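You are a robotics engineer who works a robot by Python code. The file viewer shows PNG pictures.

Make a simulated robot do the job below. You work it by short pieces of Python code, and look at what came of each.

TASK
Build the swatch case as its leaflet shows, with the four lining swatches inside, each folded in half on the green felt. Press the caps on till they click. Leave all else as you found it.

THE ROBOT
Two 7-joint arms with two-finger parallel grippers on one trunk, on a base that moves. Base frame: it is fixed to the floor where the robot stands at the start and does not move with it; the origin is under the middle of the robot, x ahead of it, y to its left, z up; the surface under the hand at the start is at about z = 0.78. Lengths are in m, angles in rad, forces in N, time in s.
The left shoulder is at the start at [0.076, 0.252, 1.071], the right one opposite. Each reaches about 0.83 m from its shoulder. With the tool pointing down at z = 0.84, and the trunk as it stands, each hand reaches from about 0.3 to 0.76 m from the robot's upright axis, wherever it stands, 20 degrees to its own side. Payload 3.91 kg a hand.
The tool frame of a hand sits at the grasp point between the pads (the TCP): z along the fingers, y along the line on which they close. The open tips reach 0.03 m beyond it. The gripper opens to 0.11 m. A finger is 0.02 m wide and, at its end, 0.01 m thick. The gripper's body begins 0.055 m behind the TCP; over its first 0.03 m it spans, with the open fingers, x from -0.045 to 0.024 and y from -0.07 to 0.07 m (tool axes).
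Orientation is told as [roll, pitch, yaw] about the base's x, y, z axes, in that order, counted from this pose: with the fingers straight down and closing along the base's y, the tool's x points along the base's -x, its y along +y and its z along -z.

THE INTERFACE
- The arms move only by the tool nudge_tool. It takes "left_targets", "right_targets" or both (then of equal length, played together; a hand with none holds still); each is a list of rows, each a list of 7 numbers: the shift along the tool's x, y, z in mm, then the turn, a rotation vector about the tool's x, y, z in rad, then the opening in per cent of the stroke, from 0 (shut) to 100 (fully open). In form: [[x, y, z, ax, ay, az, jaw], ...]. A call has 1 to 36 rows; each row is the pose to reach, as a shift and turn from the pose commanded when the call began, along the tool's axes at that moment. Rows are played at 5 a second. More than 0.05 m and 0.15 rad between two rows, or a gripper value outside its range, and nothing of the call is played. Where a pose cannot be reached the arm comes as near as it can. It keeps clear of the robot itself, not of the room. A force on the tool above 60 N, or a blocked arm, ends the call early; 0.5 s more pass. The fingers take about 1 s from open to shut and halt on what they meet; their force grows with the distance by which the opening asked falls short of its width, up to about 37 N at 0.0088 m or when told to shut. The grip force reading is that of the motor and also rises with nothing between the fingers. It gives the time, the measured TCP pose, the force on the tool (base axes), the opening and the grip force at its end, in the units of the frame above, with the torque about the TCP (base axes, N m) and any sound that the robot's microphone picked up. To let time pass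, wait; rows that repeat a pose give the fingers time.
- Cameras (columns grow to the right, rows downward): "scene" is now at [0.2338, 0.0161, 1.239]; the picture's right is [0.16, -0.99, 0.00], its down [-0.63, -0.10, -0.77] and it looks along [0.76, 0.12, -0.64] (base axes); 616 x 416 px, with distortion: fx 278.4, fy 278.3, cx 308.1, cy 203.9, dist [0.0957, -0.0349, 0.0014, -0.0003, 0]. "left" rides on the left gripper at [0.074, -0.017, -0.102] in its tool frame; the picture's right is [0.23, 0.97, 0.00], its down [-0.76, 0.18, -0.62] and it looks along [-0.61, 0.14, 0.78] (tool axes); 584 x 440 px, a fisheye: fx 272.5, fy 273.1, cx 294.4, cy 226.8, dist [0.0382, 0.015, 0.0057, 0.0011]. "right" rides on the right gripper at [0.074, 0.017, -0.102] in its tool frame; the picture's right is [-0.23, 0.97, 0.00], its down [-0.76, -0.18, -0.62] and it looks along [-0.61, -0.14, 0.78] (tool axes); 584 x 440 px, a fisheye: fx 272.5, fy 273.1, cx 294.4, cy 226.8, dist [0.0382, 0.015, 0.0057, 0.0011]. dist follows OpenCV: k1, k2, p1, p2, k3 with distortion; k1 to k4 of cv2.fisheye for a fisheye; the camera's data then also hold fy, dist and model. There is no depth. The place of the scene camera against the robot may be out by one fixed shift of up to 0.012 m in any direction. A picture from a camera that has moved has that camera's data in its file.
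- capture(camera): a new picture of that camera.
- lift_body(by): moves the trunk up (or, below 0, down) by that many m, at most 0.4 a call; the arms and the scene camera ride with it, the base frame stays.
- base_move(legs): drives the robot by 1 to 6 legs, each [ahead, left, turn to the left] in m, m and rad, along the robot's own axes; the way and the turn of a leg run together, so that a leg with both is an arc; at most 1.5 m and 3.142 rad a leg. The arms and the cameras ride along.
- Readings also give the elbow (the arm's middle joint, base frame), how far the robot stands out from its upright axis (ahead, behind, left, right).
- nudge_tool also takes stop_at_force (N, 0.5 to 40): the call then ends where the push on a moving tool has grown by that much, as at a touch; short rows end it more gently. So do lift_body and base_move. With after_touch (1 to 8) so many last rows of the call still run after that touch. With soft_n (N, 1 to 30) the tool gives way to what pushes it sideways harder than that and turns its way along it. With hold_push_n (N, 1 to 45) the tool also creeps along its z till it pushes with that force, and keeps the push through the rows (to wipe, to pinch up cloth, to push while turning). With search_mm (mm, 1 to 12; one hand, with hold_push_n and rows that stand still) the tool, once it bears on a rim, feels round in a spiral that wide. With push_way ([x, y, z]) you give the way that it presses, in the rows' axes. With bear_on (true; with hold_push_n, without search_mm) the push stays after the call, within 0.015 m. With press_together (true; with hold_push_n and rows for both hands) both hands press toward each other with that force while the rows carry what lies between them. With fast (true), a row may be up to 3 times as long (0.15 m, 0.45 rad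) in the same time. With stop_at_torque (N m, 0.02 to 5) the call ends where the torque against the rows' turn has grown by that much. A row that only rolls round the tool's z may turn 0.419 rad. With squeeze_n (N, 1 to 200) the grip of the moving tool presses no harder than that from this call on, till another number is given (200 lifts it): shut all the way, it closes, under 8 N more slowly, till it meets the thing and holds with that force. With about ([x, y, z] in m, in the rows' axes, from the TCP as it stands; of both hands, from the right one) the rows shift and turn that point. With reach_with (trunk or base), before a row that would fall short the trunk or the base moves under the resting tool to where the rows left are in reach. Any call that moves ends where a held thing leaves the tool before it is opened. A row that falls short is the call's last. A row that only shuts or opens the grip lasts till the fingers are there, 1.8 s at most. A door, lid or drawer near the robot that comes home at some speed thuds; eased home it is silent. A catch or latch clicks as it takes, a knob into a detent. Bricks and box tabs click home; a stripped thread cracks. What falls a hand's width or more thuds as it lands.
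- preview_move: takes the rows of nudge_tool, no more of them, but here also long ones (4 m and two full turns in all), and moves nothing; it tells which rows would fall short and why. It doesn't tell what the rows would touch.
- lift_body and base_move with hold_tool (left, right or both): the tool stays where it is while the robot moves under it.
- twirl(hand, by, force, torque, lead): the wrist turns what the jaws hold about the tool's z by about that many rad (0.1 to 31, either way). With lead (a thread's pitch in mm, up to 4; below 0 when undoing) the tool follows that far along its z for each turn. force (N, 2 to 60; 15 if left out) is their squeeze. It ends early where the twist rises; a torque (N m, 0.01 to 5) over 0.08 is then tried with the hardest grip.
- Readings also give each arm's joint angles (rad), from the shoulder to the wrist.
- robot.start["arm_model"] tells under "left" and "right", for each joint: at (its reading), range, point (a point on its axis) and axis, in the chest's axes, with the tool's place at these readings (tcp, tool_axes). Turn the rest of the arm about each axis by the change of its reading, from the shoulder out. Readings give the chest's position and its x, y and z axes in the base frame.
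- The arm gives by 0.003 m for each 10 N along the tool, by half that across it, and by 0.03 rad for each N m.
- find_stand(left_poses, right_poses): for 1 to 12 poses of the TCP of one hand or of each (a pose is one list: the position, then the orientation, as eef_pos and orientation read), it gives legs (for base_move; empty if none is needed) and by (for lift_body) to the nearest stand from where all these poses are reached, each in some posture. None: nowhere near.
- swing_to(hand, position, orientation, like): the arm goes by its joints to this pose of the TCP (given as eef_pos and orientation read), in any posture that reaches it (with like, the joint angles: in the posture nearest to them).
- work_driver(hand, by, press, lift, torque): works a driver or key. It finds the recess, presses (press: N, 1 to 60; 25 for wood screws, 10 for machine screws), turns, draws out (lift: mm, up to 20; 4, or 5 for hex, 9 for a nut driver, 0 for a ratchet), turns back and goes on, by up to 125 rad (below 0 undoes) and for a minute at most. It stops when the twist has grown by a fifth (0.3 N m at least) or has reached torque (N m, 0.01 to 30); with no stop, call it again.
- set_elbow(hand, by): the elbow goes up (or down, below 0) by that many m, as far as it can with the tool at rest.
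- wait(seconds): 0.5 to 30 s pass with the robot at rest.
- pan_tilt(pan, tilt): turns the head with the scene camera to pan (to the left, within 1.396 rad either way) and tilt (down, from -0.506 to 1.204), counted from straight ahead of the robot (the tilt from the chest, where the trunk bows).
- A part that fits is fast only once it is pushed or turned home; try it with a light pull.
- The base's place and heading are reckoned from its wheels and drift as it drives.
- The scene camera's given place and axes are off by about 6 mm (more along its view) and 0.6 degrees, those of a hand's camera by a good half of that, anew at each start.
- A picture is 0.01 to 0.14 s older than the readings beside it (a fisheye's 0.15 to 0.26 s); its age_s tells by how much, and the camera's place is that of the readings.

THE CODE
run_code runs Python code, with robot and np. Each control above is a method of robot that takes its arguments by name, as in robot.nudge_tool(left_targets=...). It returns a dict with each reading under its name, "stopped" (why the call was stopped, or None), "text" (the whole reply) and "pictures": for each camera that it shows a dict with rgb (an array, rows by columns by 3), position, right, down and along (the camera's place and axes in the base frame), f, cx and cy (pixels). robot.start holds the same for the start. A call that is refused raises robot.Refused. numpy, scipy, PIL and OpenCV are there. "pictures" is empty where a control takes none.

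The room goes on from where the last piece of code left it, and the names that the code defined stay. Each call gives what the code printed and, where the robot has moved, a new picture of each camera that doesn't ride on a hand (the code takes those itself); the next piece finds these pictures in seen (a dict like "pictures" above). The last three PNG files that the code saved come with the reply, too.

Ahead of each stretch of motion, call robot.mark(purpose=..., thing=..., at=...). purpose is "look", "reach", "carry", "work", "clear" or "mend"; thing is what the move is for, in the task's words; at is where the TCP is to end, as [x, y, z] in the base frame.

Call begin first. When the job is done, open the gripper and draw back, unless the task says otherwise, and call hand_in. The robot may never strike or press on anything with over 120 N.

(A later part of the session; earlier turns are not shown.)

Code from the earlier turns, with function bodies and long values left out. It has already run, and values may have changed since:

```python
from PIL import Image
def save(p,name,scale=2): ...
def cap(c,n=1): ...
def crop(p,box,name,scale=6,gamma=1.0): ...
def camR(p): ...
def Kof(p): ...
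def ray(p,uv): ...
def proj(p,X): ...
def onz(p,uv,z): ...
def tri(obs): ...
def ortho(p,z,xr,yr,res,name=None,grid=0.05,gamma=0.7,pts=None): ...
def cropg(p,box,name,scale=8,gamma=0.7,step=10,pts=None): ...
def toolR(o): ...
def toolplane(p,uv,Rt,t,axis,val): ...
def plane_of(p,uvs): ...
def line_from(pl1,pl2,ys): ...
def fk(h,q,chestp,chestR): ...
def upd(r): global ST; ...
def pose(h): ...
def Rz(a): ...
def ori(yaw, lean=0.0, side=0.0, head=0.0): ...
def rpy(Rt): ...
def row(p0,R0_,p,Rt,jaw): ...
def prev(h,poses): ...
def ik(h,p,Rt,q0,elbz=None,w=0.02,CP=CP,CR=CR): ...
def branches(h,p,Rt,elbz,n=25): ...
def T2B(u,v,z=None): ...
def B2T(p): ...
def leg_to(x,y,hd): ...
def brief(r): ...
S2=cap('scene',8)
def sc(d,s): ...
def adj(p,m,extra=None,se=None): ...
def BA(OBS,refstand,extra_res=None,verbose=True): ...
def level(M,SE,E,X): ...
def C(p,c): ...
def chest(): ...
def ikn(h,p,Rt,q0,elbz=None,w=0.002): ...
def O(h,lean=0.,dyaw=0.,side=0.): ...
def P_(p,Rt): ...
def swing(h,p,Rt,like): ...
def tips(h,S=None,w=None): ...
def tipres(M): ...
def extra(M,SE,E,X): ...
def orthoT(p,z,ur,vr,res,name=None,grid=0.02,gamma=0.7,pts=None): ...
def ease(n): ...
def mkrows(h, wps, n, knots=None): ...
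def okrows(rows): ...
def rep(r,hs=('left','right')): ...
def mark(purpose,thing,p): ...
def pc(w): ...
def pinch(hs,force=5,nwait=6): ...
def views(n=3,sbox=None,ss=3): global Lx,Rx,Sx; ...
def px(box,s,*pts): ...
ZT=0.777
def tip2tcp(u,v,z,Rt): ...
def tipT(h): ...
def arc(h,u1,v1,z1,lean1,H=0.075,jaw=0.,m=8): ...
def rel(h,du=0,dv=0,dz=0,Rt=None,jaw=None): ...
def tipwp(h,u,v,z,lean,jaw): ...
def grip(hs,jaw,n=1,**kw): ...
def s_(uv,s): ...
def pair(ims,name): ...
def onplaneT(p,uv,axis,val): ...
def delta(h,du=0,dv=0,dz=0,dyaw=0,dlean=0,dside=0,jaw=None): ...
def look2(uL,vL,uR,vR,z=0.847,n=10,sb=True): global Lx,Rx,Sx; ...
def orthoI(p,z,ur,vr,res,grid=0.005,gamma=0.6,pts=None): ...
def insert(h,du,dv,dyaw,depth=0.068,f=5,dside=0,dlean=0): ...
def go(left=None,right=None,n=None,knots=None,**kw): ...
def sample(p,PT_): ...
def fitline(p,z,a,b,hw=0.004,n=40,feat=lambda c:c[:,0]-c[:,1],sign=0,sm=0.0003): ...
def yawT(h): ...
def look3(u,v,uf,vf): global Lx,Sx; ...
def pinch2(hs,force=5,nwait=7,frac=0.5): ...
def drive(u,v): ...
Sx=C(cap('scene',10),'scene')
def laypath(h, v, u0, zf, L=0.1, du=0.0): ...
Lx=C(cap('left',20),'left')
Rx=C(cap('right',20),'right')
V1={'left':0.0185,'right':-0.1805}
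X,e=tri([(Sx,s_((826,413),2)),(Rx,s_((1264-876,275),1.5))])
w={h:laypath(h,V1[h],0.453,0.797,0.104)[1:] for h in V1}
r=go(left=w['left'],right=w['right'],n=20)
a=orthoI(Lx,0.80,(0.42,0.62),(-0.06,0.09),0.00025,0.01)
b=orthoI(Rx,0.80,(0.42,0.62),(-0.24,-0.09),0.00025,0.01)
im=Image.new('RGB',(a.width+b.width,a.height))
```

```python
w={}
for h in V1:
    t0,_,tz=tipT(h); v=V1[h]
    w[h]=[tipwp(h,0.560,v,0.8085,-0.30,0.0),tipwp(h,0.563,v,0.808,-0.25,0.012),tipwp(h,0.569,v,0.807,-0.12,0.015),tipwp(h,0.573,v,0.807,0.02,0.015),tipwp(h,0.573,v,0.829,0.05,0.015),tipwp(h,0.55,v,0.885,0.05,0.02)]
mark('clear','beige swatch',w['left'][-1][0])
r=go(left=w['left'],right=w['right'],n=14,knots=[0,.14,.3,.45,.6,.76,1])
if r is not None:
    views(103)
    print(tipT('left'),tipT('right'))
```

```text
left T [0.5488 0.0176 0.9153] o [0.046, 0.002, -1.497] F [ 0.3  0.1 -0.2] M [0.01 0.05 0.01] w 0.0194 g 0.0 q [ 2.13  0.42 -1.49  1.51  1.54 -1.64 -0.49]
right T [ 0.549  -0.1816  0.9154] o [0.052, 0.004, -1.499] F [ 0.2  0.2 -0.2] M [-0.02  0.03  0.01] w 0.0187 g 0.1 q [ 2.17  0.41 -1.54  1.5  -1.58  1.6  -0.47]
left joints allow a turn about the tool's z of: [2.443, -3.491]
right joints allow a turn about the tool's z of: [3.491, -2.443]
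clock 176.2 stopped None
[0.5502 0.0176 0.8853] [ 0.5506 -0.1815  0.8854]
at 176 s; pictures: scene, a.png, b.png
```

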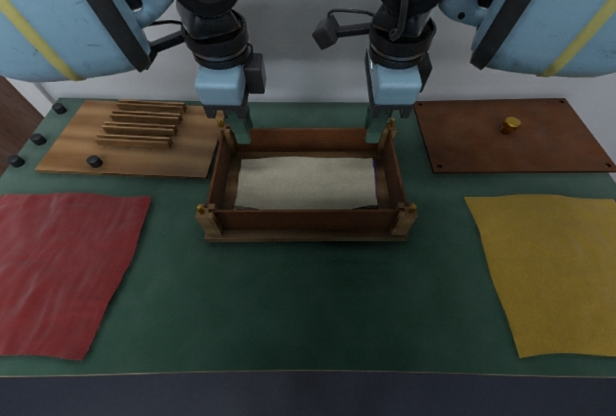

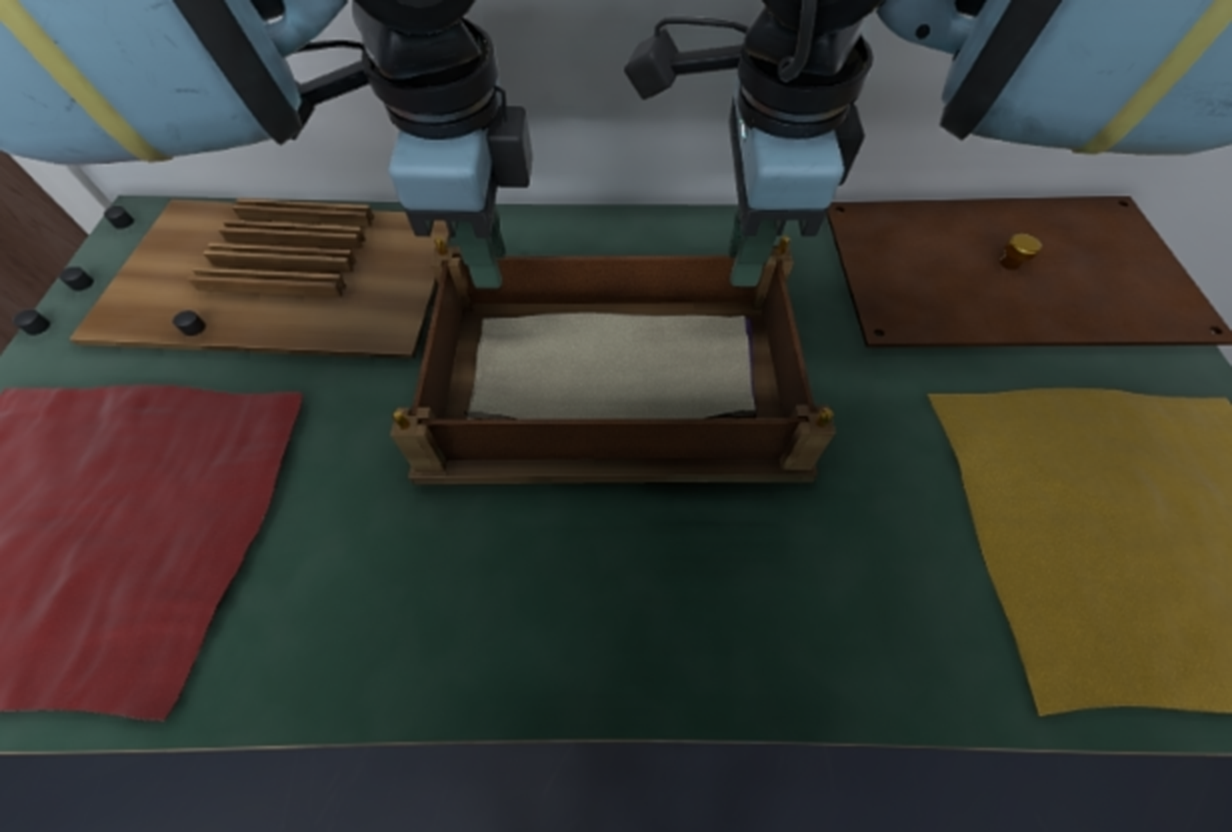

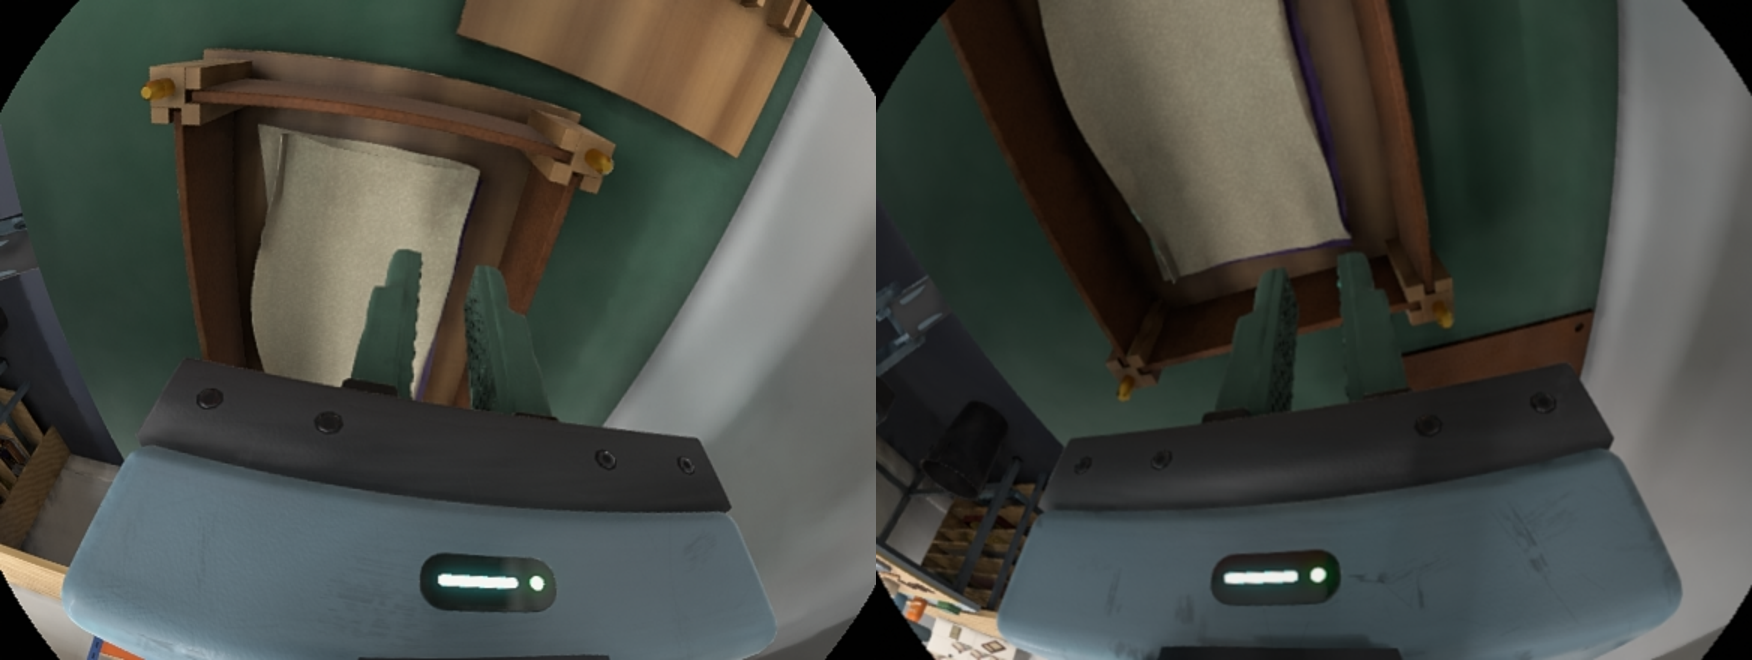

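```python
im=Image.new('RGB',(616*3,416*2))
for i,k in enumerate(['S0','S1','S2','S3','S4','S5']):
    p=globals()[k]; im.paste(Image.fromarray(p['rgb']),(616*(i%3),416*(i//3))); print(k,B2T(p['position']),B2T(p['along']))
im.save('a.png')
orthoT(Sx,ZT,(0.2,0.8),(0.0,0.6),0.0006,'b.png',0.05)
```

```text
S0 [ 0.2343 -0.0018  1.239 ] [ 0.7675  0.0665 -0.6375]
S1 [ 0.2149 -0.0165  1.2113] [ 0.5388 -0.0423 -0.8414]
S2 [ 0.0873 -0.0884  1.2114] [ 0.5407 -0.0008 -0.8412]
S3 [ 0.0874 -0.0881  1.2112] [ 0.5404 -0.001  -0.8414]
S4 [ 0.1073 -0.0855  1.2011] [ 0.5356 -0.0012 -0.8445]
S5 [ 0.1073 -0.0856  1.2021] [ 0.5354 -0.0012 -0.8446]
at 176 s; pictures: a.png, b.png
```

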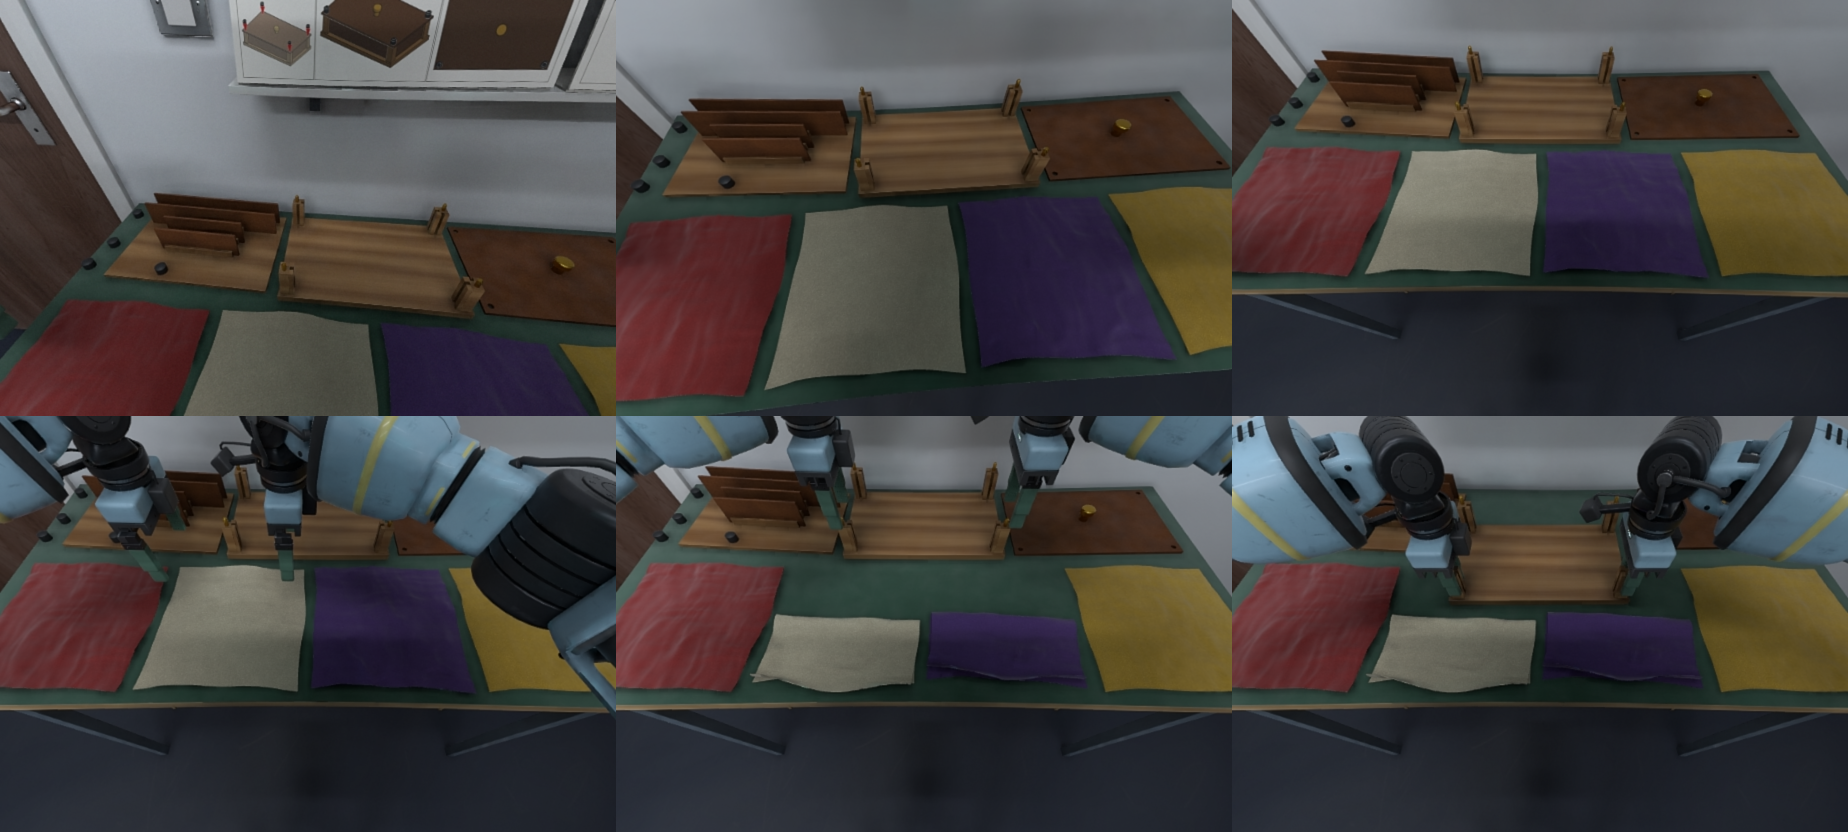

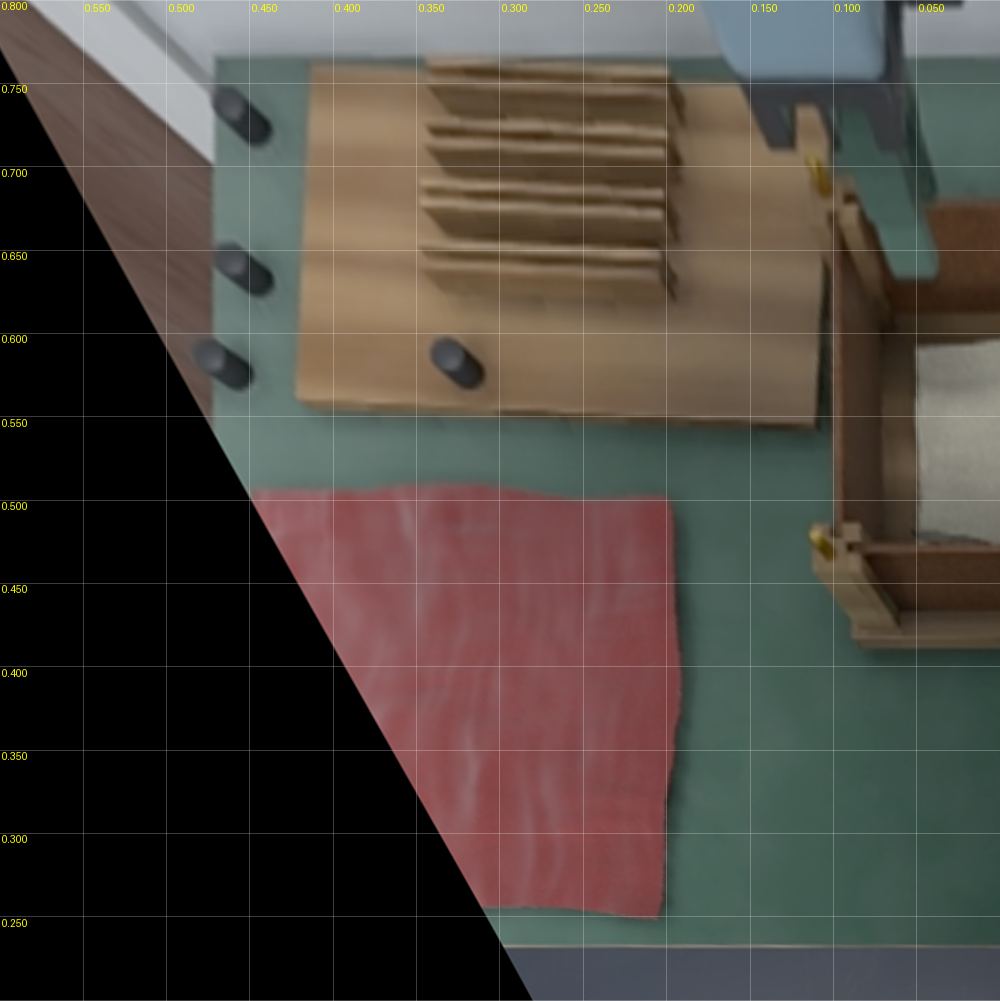

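```python
cropg(S2,(0,270,616,416),'a.png',3,gamma=0.5,step=20)
for uv in [(168,337),(165,327),(448,337),(452,327)]:
    print(uv,B2T(onz(C(S2,'scene'),[uv],0.0)))
print(robot.start['stands out'])
orthoT(C(S2,'scene'),0.0,(-0.2,0.9),(-0.9,0.9),0.0015,'b.png',0.1,gamma=0.5)
```

```text
(168, 337) [[0.2691 0.4464 0.    ]]
(165, 327) [[0.304  0.4679 0.    ]]
(448, 337) [[ 0.2693 -0.6215  0.    ]]
(452, 327) [[ 0.3044 -0.6467  0.    ]]
[0.41, 0.31, 0.65, 0.63]
at 176 s; pictures: a.png, b.png
```

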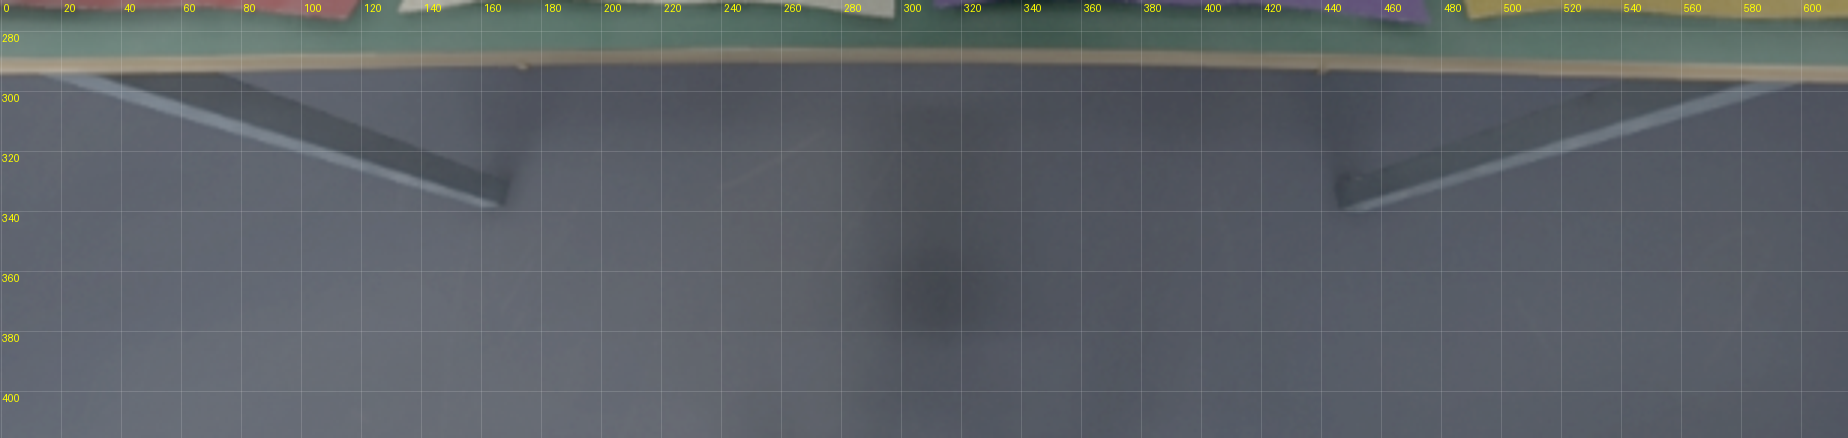

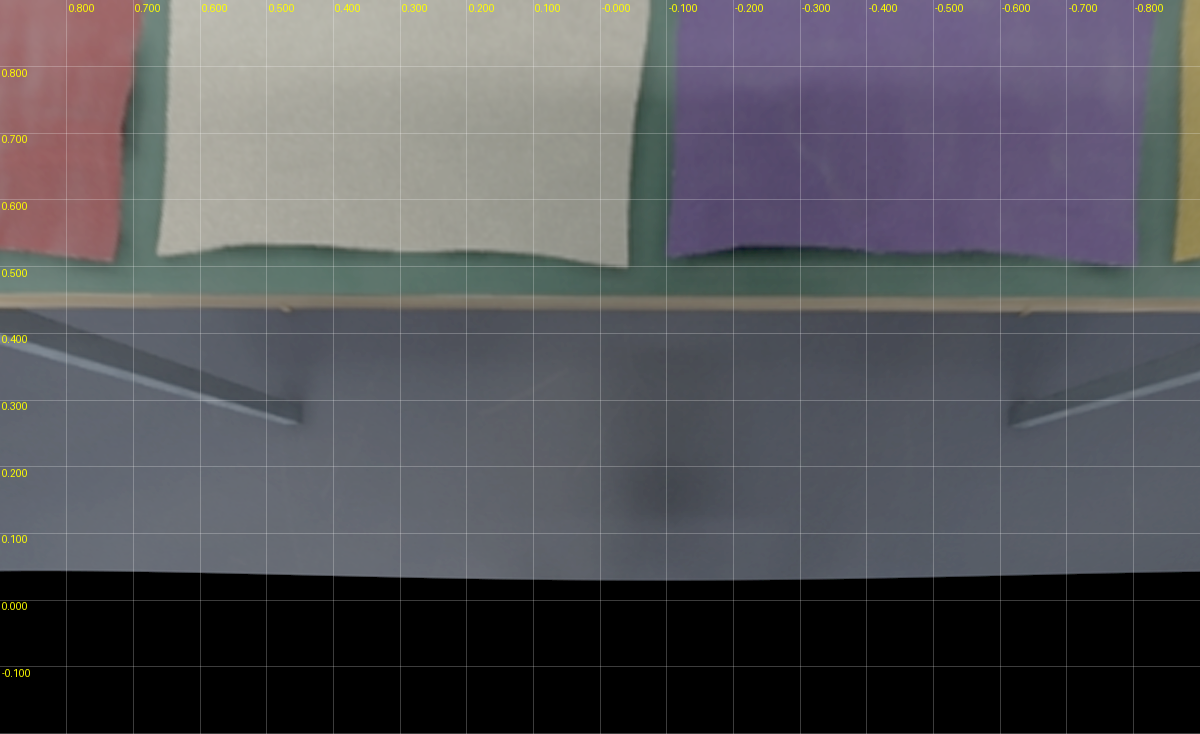

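```python
mark('reach','red swatch',T2B(0.495,0.425,0.915))
r=drive(-0.077,0.316)
views(3)
orthoT(Sx,ZT,(0.2,0.8),(0.05,0.6),0.0006,'c.png',0.05)
```

```text
left T [0.4906 0.4226 0.9153] o [0.046, 0.0, -1.497] F [ 0.2  0.1 -0.1] M [0.01 0.05 0.01] w 0.0194 g 0.1 q [ 2.13  0.42 -1.49  1.5   1.54 -1.64 -0.49]
right T [0.49   0.2231 0.9152] o [0.052, 0.004, -1.499] F [0.1 0.1 0. ] M [-0.01  0.    0.02] w 0.0187 g 0.1 q [ 2.17  0.41 -1.54  1.5  -1.58  1.6  -0.47]
clock 180.1 stopped None
base [-0.0773  0.3195] 0.078
at 180 s; pictures: scene, a.png, b.png, c.png
```

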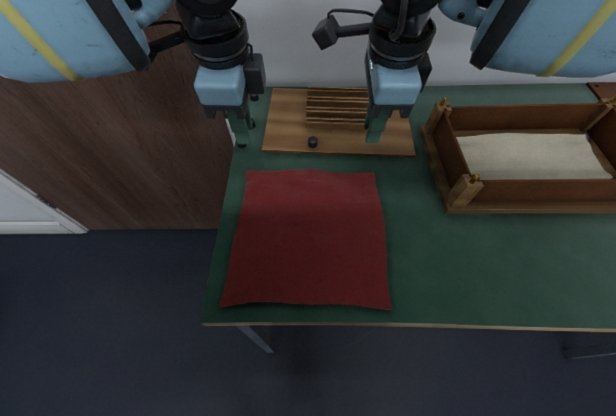

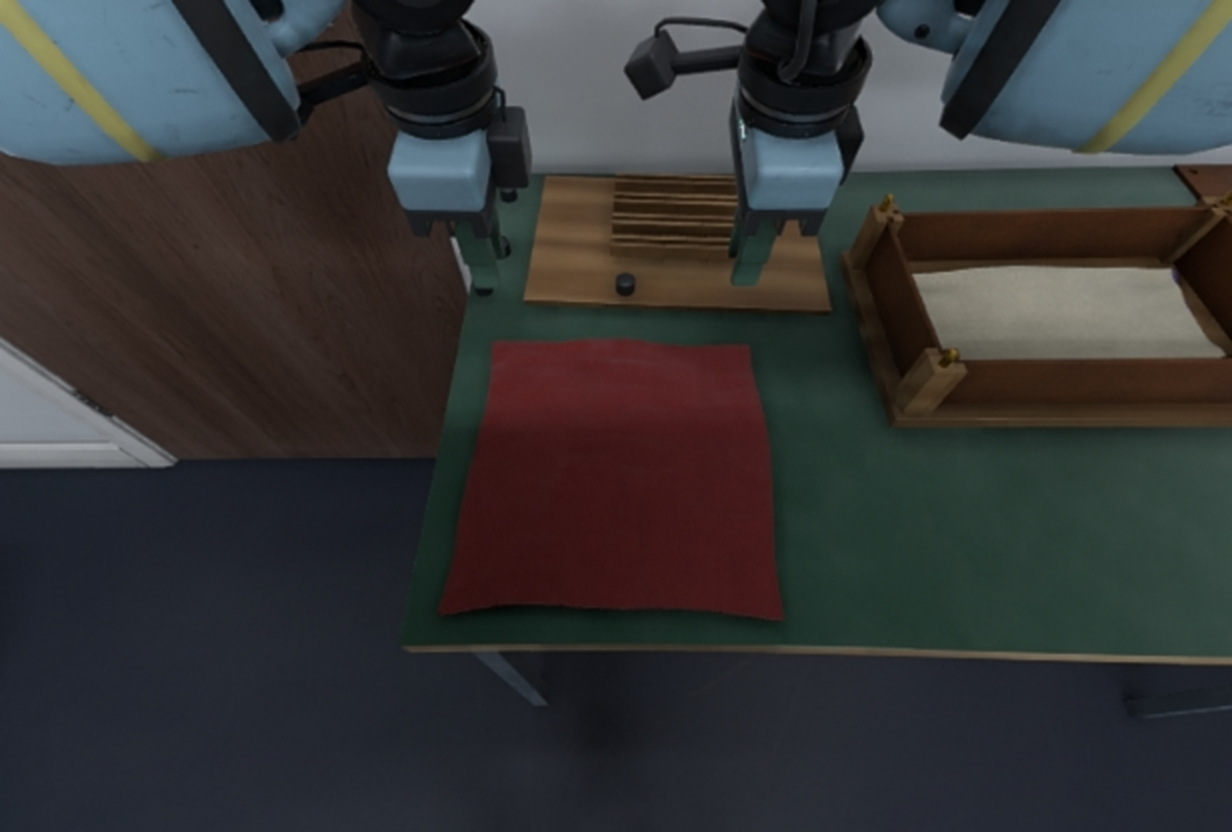

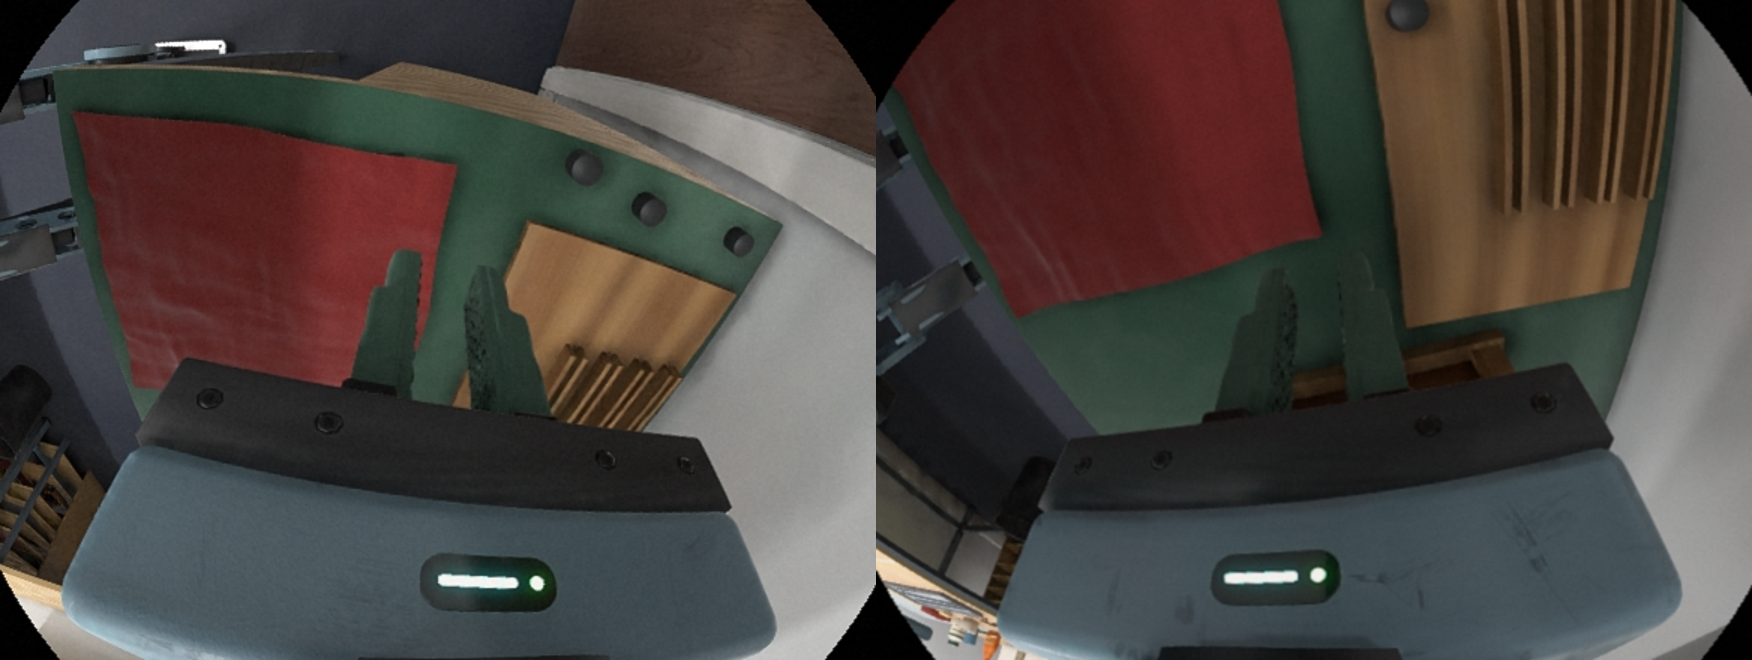

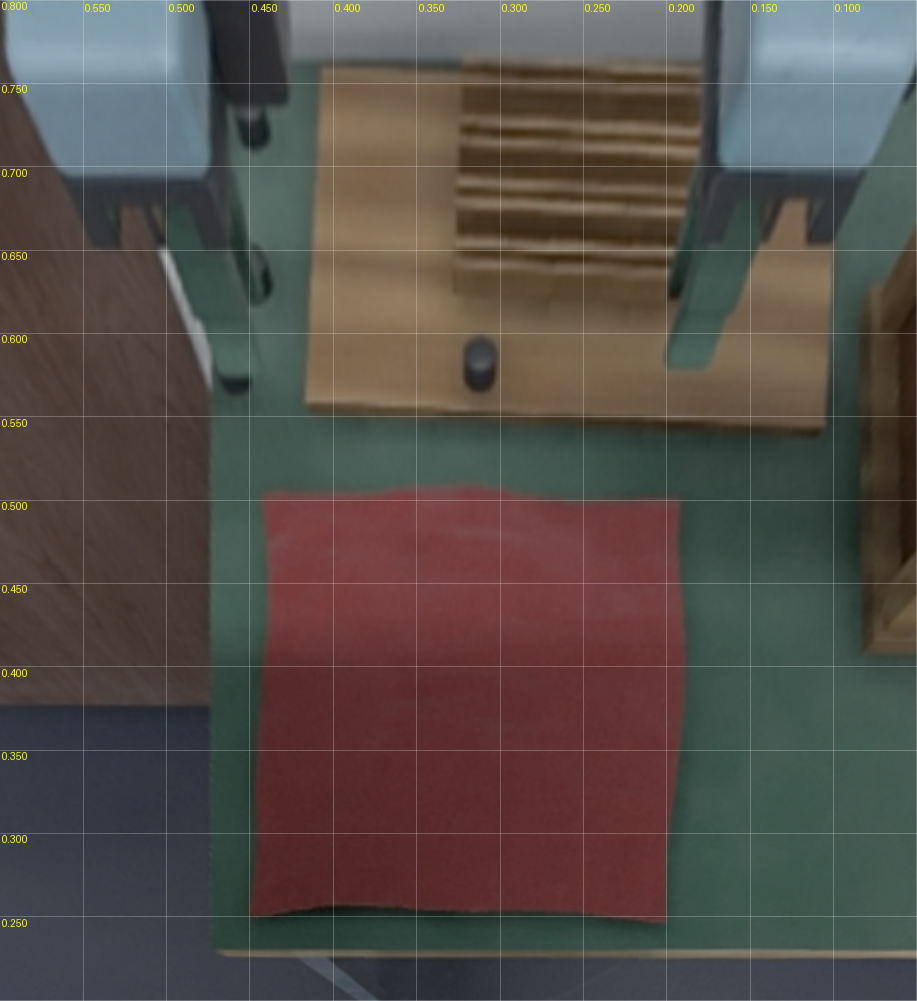

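```python
def two(a,b,name='a.png'):
    im=Image.new('RGB',(a.width+b.width,max(a.height,b.height))); im.paste(a,(0,0)); im.paste(b,(a.width,0)); im.save(name)
two(orthoI(Lx,ZT,(0.22,0.54),(0.30,0.48),0.0003,0.01),orthoI(Rx,ZT,(0.22,0.54),(0.16,0.34),0.0003,0.01))
orthoT(Lx,ZT+0.017,(0.54,0.78),(0.38,0.50),0.00025,'b.png',0.01)
Lred,Rred,Sred=Lx,Rx,Sx
```

```text
at 180 s; pictures: a.png, b.png
```

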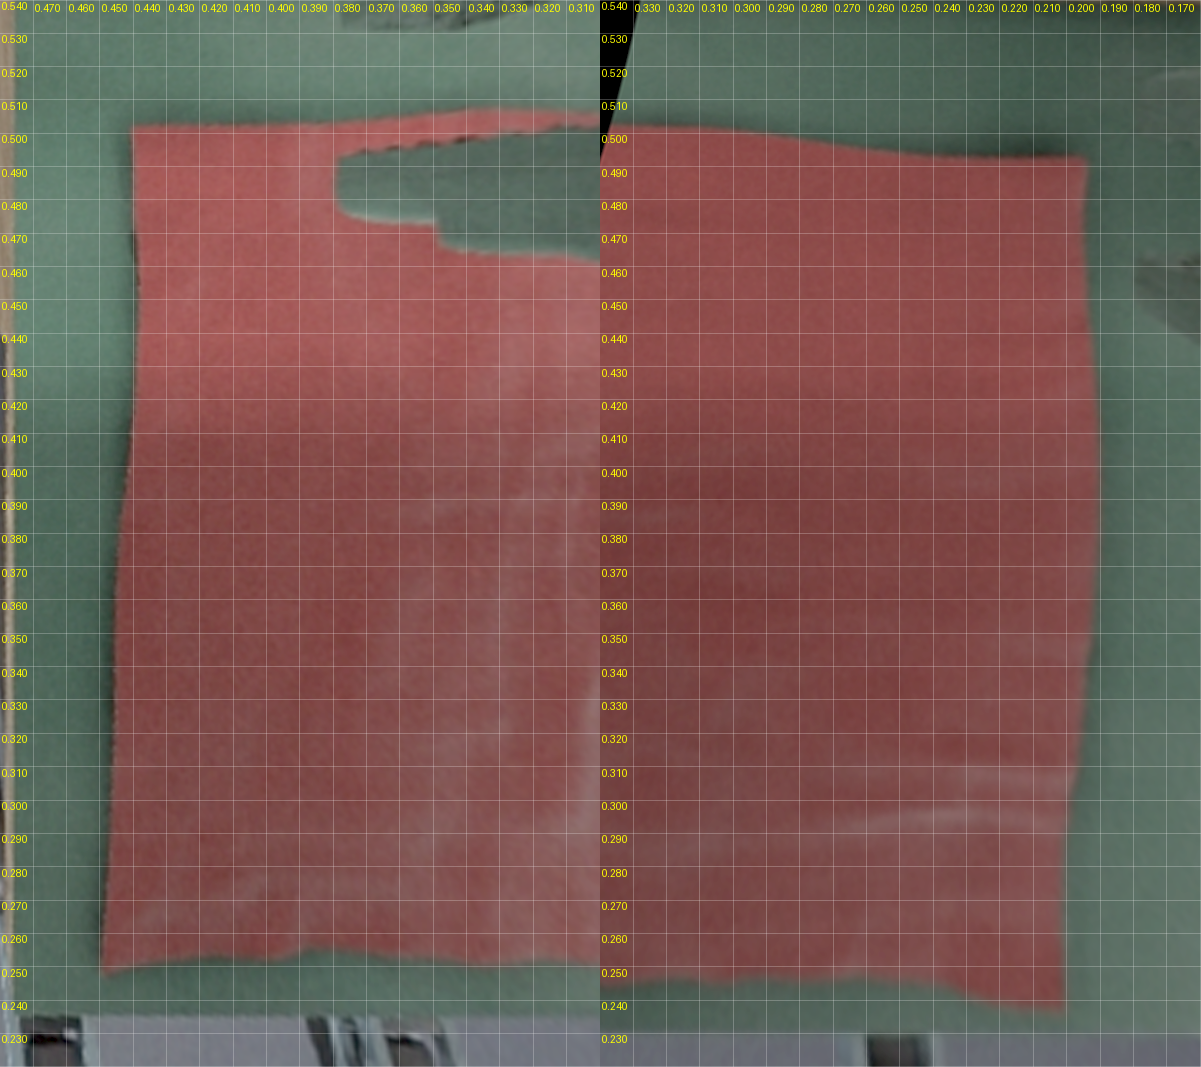

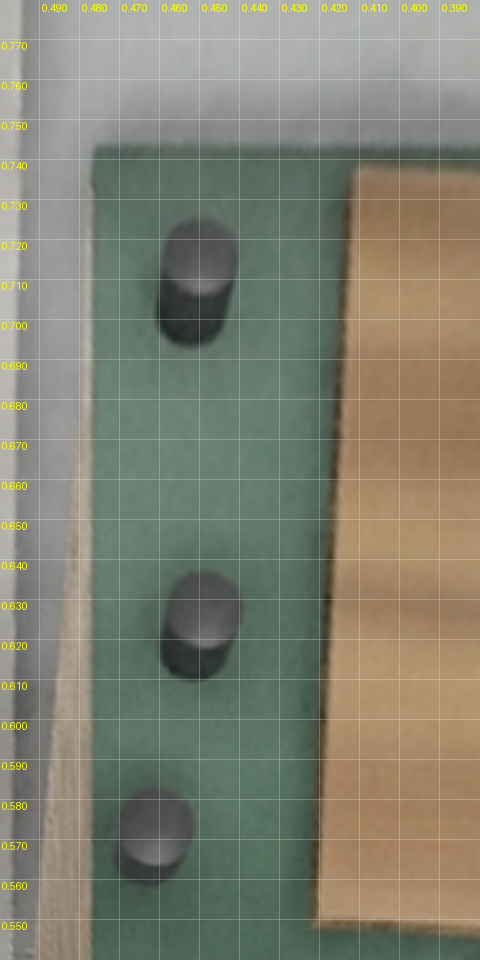

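```python
G={'left':(0.4865,0.416),'right':(0.477,0.218)}
w={h:[(T2B(G[h][0],G[h][1],0.845),O(h,0.),0.034),(T2B(G[h][0],G[h][1],0.813),O(h,0.),0.034)] for h in G}
mark('reach','red swatch',w['left'][-1][0])
r=go(left=w['left'],right=w['right'],n=7)
if r is not None:
    mark('work','red swatch',T2B(*G['left'],0.808))
    r=pinch(['left','right'])
    views(3)
```

```text
left T [0.4867 0.4148 0.8129] o [-0.002, 0.002, -1.499] F [ 0.6 -0.2  0.1] M [0.04 0.08 0.01] w 0.0344 g 0.1 q [ 1.98  0.39 -1.57  1.45  1.44 -1.51 -0.51]
right T [0.4777 0.2173 0.8126] o [-0.002, 0.005, -1.497] F [0.  0.4 0.2] M [-0.05 -0.01  0.02] w 0.0337 g 0.0 q [ 2.    0.42 -1.61  1.5  -1.67  1.48 -0.48]
left joints allow a turn about the tool's z of: [2.443, -3.491]
right joints allow a turn about the tool's z of: [3.491, -2.443]
clock 181.9 stopped None
left T [0.4854 0.4144 0.8072] o [-0.005, 0.0, -1.499] F [-1.8 -1.1  6.4] M [0.05 0.2  0.02] w 0.0018 g 37.3 q [ 1.97  0.39 -1.57  1.44  1.44 -1.5  -0.51]
right T [0.4769 0.2169 0.8082] o [-0.002, 0.005, -1.497] F [0.4 1.7 3.3] M [-0.   -0.02  0.01] w 0.002 g 36.6 q [ 2.    0.42 -1.61  1.5  -1.68  1.47 -0.48]
left_mean force: [-0.31, -0.1, 3.55]
right_mean force: [-0.38, 0.12, 3.6]
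left joints allow a turn about the tool's z of: [2.443, -3.491]
right joints allow a turn about the tool's z of: [3.491, -2.443]
clock 184.3 stopped None
at 184 s; pictures: scene, a.png, b.png
```

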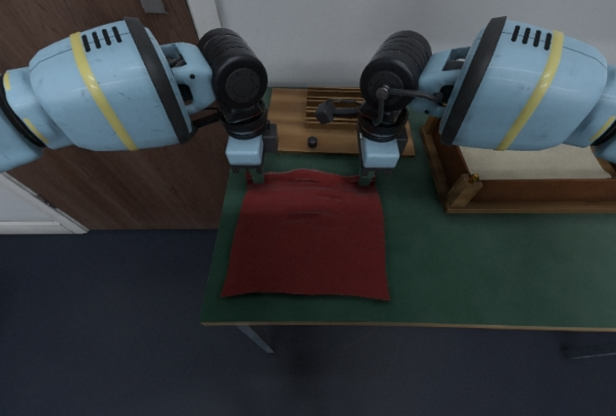

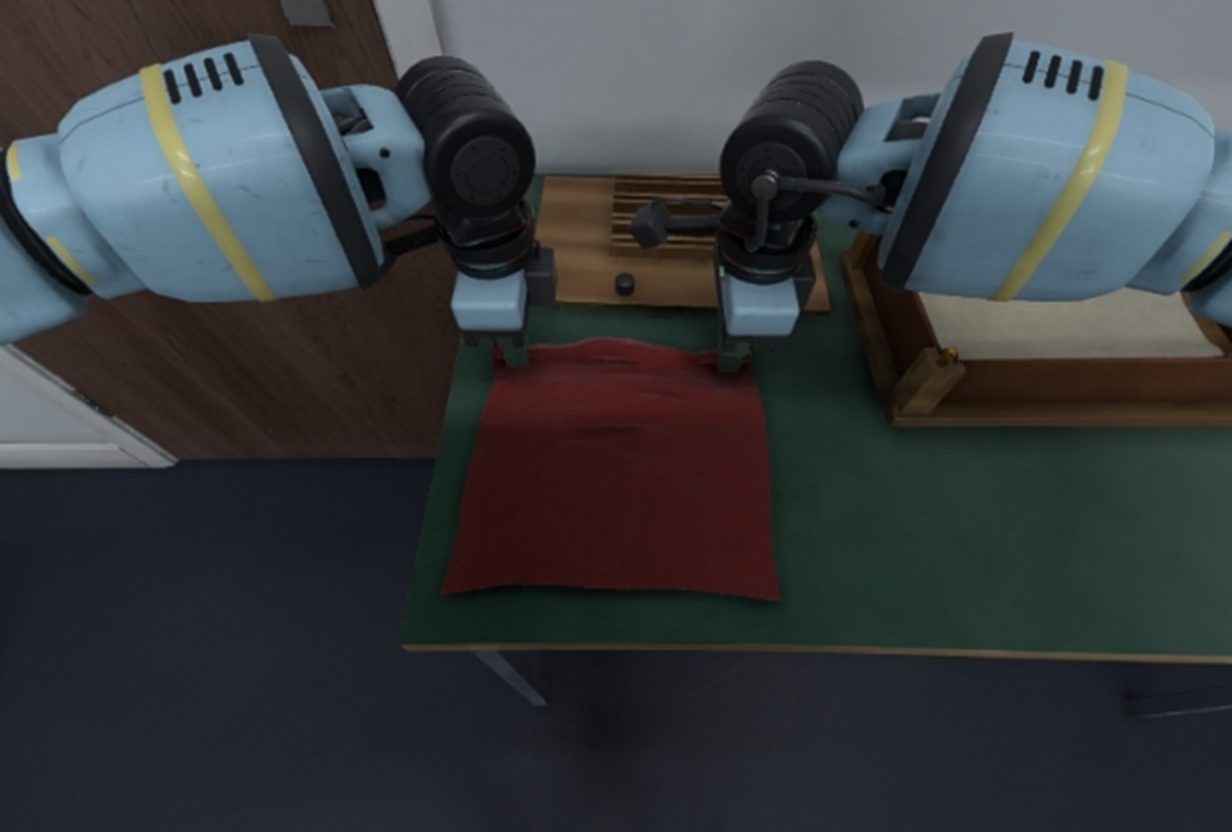

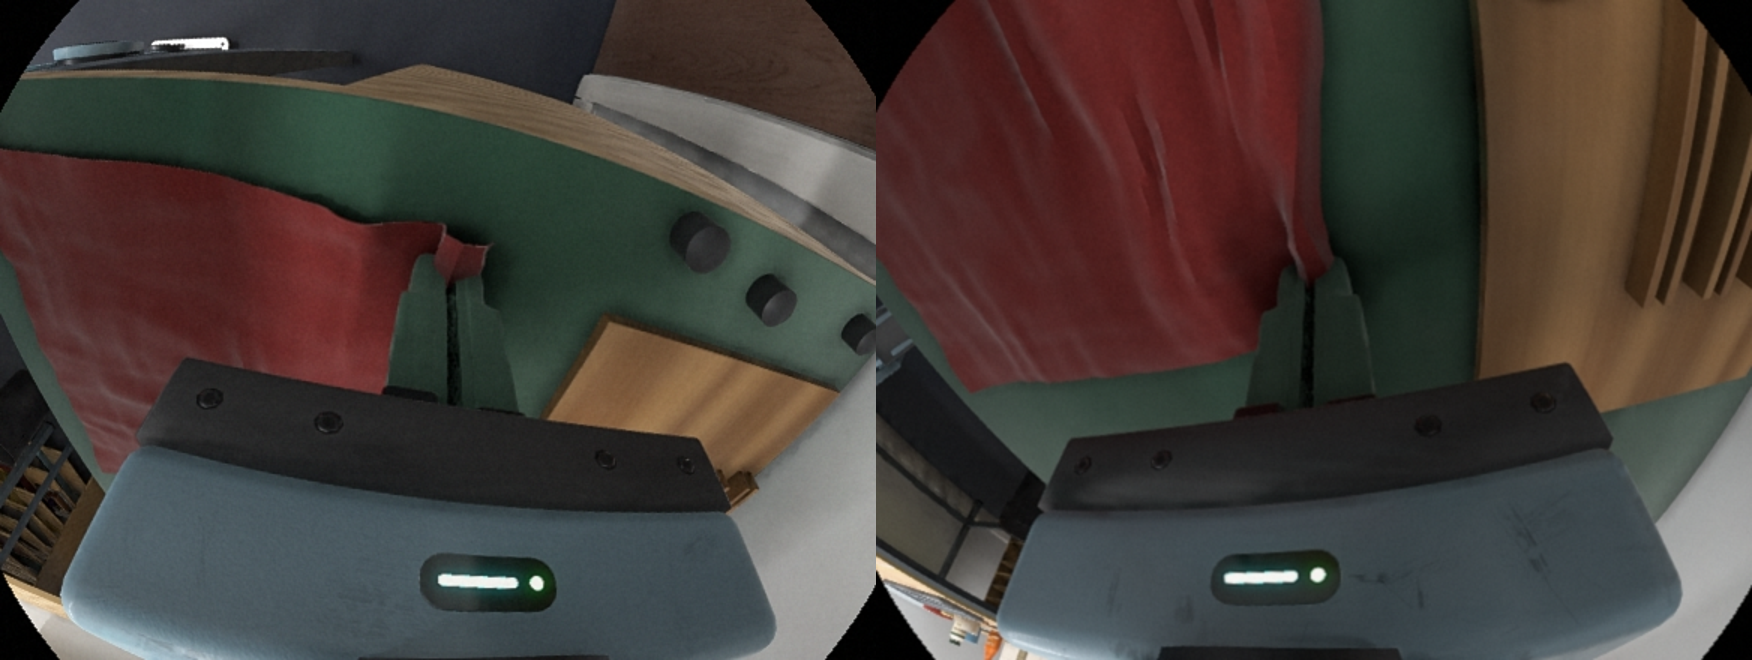

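```python
two(cropg(Lx,(250,120,360,220),None,6),cropg(Rx,(230,120,340,220),None,6))
a=orthoI(Sx,ZT,(0.22,0.54),(0.16,0.48),0.0004,0.01); b=orthoI(Sred,ZT,(0.22,0.54),(0.16,0.48),0.0004,0.01); two(a,b,'b.png')
Lcap=Lx
```

```text
at 184 s; pictures: a.png, b.png
```

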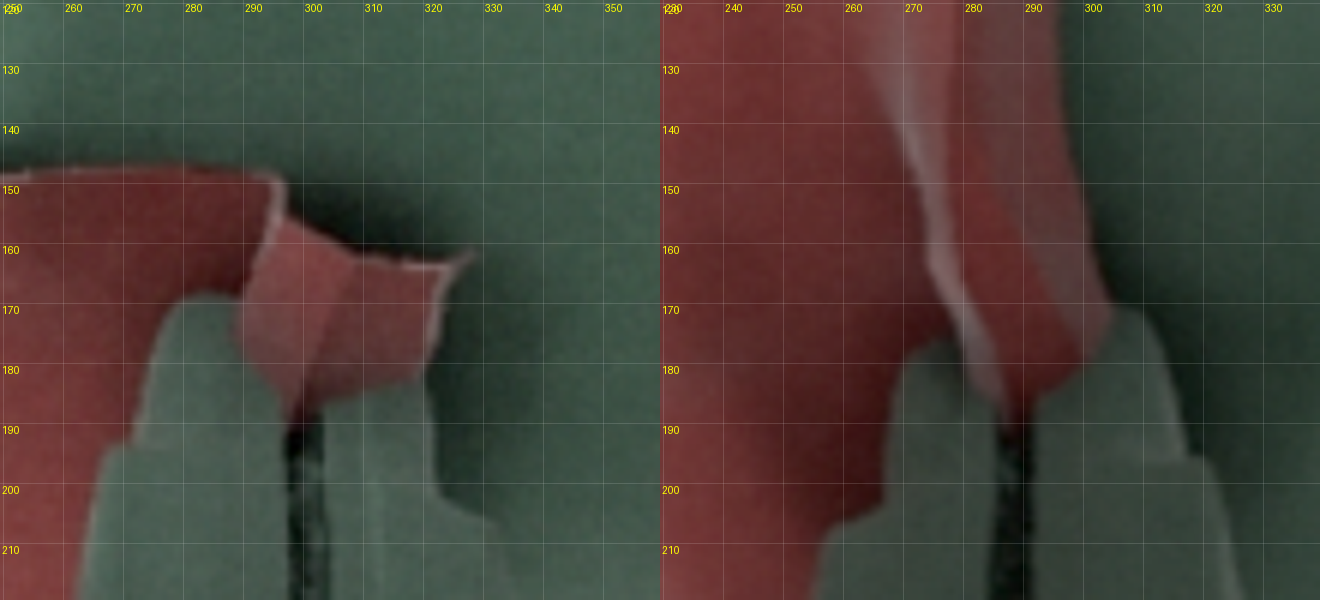

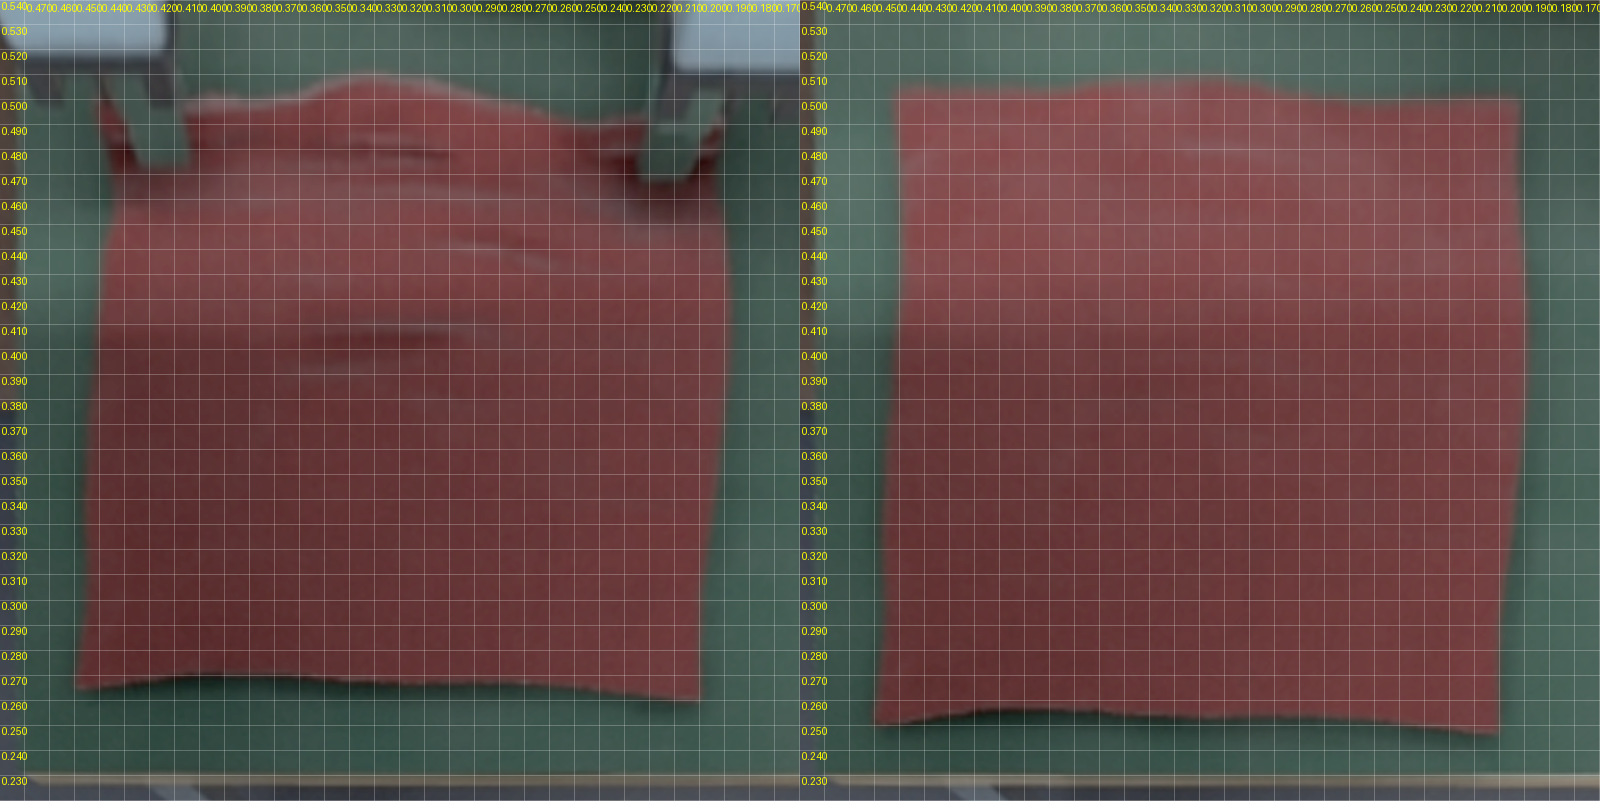

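```python
E={'left':(0.297,0.4235),'right':(0.2865,0.2255)}
w={h:arc(h,E[h][0],E[h][1],ZT+0.014,0.42,H=0.068) for h in E}
mark('work','red swatch',w['left'][-1][0])
r=go(left=w['left'],right=w['right'],n=16)
if r is not None:
    views(3)
    print(tipT('left'),tipT('right'))
    two(orthoI(Lx,ZT+0.004,(0.22,0.44),(0.32,0.48),0.00025,0.01),orthoI(Rx,ZT+0.004,(0.22,0.44),(0.16,0.32),0.00025,0.01),'c.png')
```

```text
left T [0.2856 0.423  0.8153] o [0.427, -0.001, -1.491] F [-0.  -0.1  1. ] M [ 0.02  0.05 -0.03] w 0.0018 g 37.2 q [ 1.94  0.55 -1.76  2.47  0.86 -1.67  0.36]
right T [0.2742 0.2253 0.8164] o [0.422, -0.001, -1.492] F [1.4 0.6 3. ] M [-0.    0.1  -0.01] w 0.002 g 36.9 q [ 2.    0.48 -1.81  2.47 -2.25  1.66  0.45]
left joints allow a turn about the tool's z of: [4.189, -2.967]
right joints allow a turn about the tool's z of: [2.793, -4.014]
clock 187.9 stopped None
[0.298 0.423 0.788] [0.2865 0.2253 0.789 ]
at 193 s; pictures: scene, a.png, b.png, c.png
```

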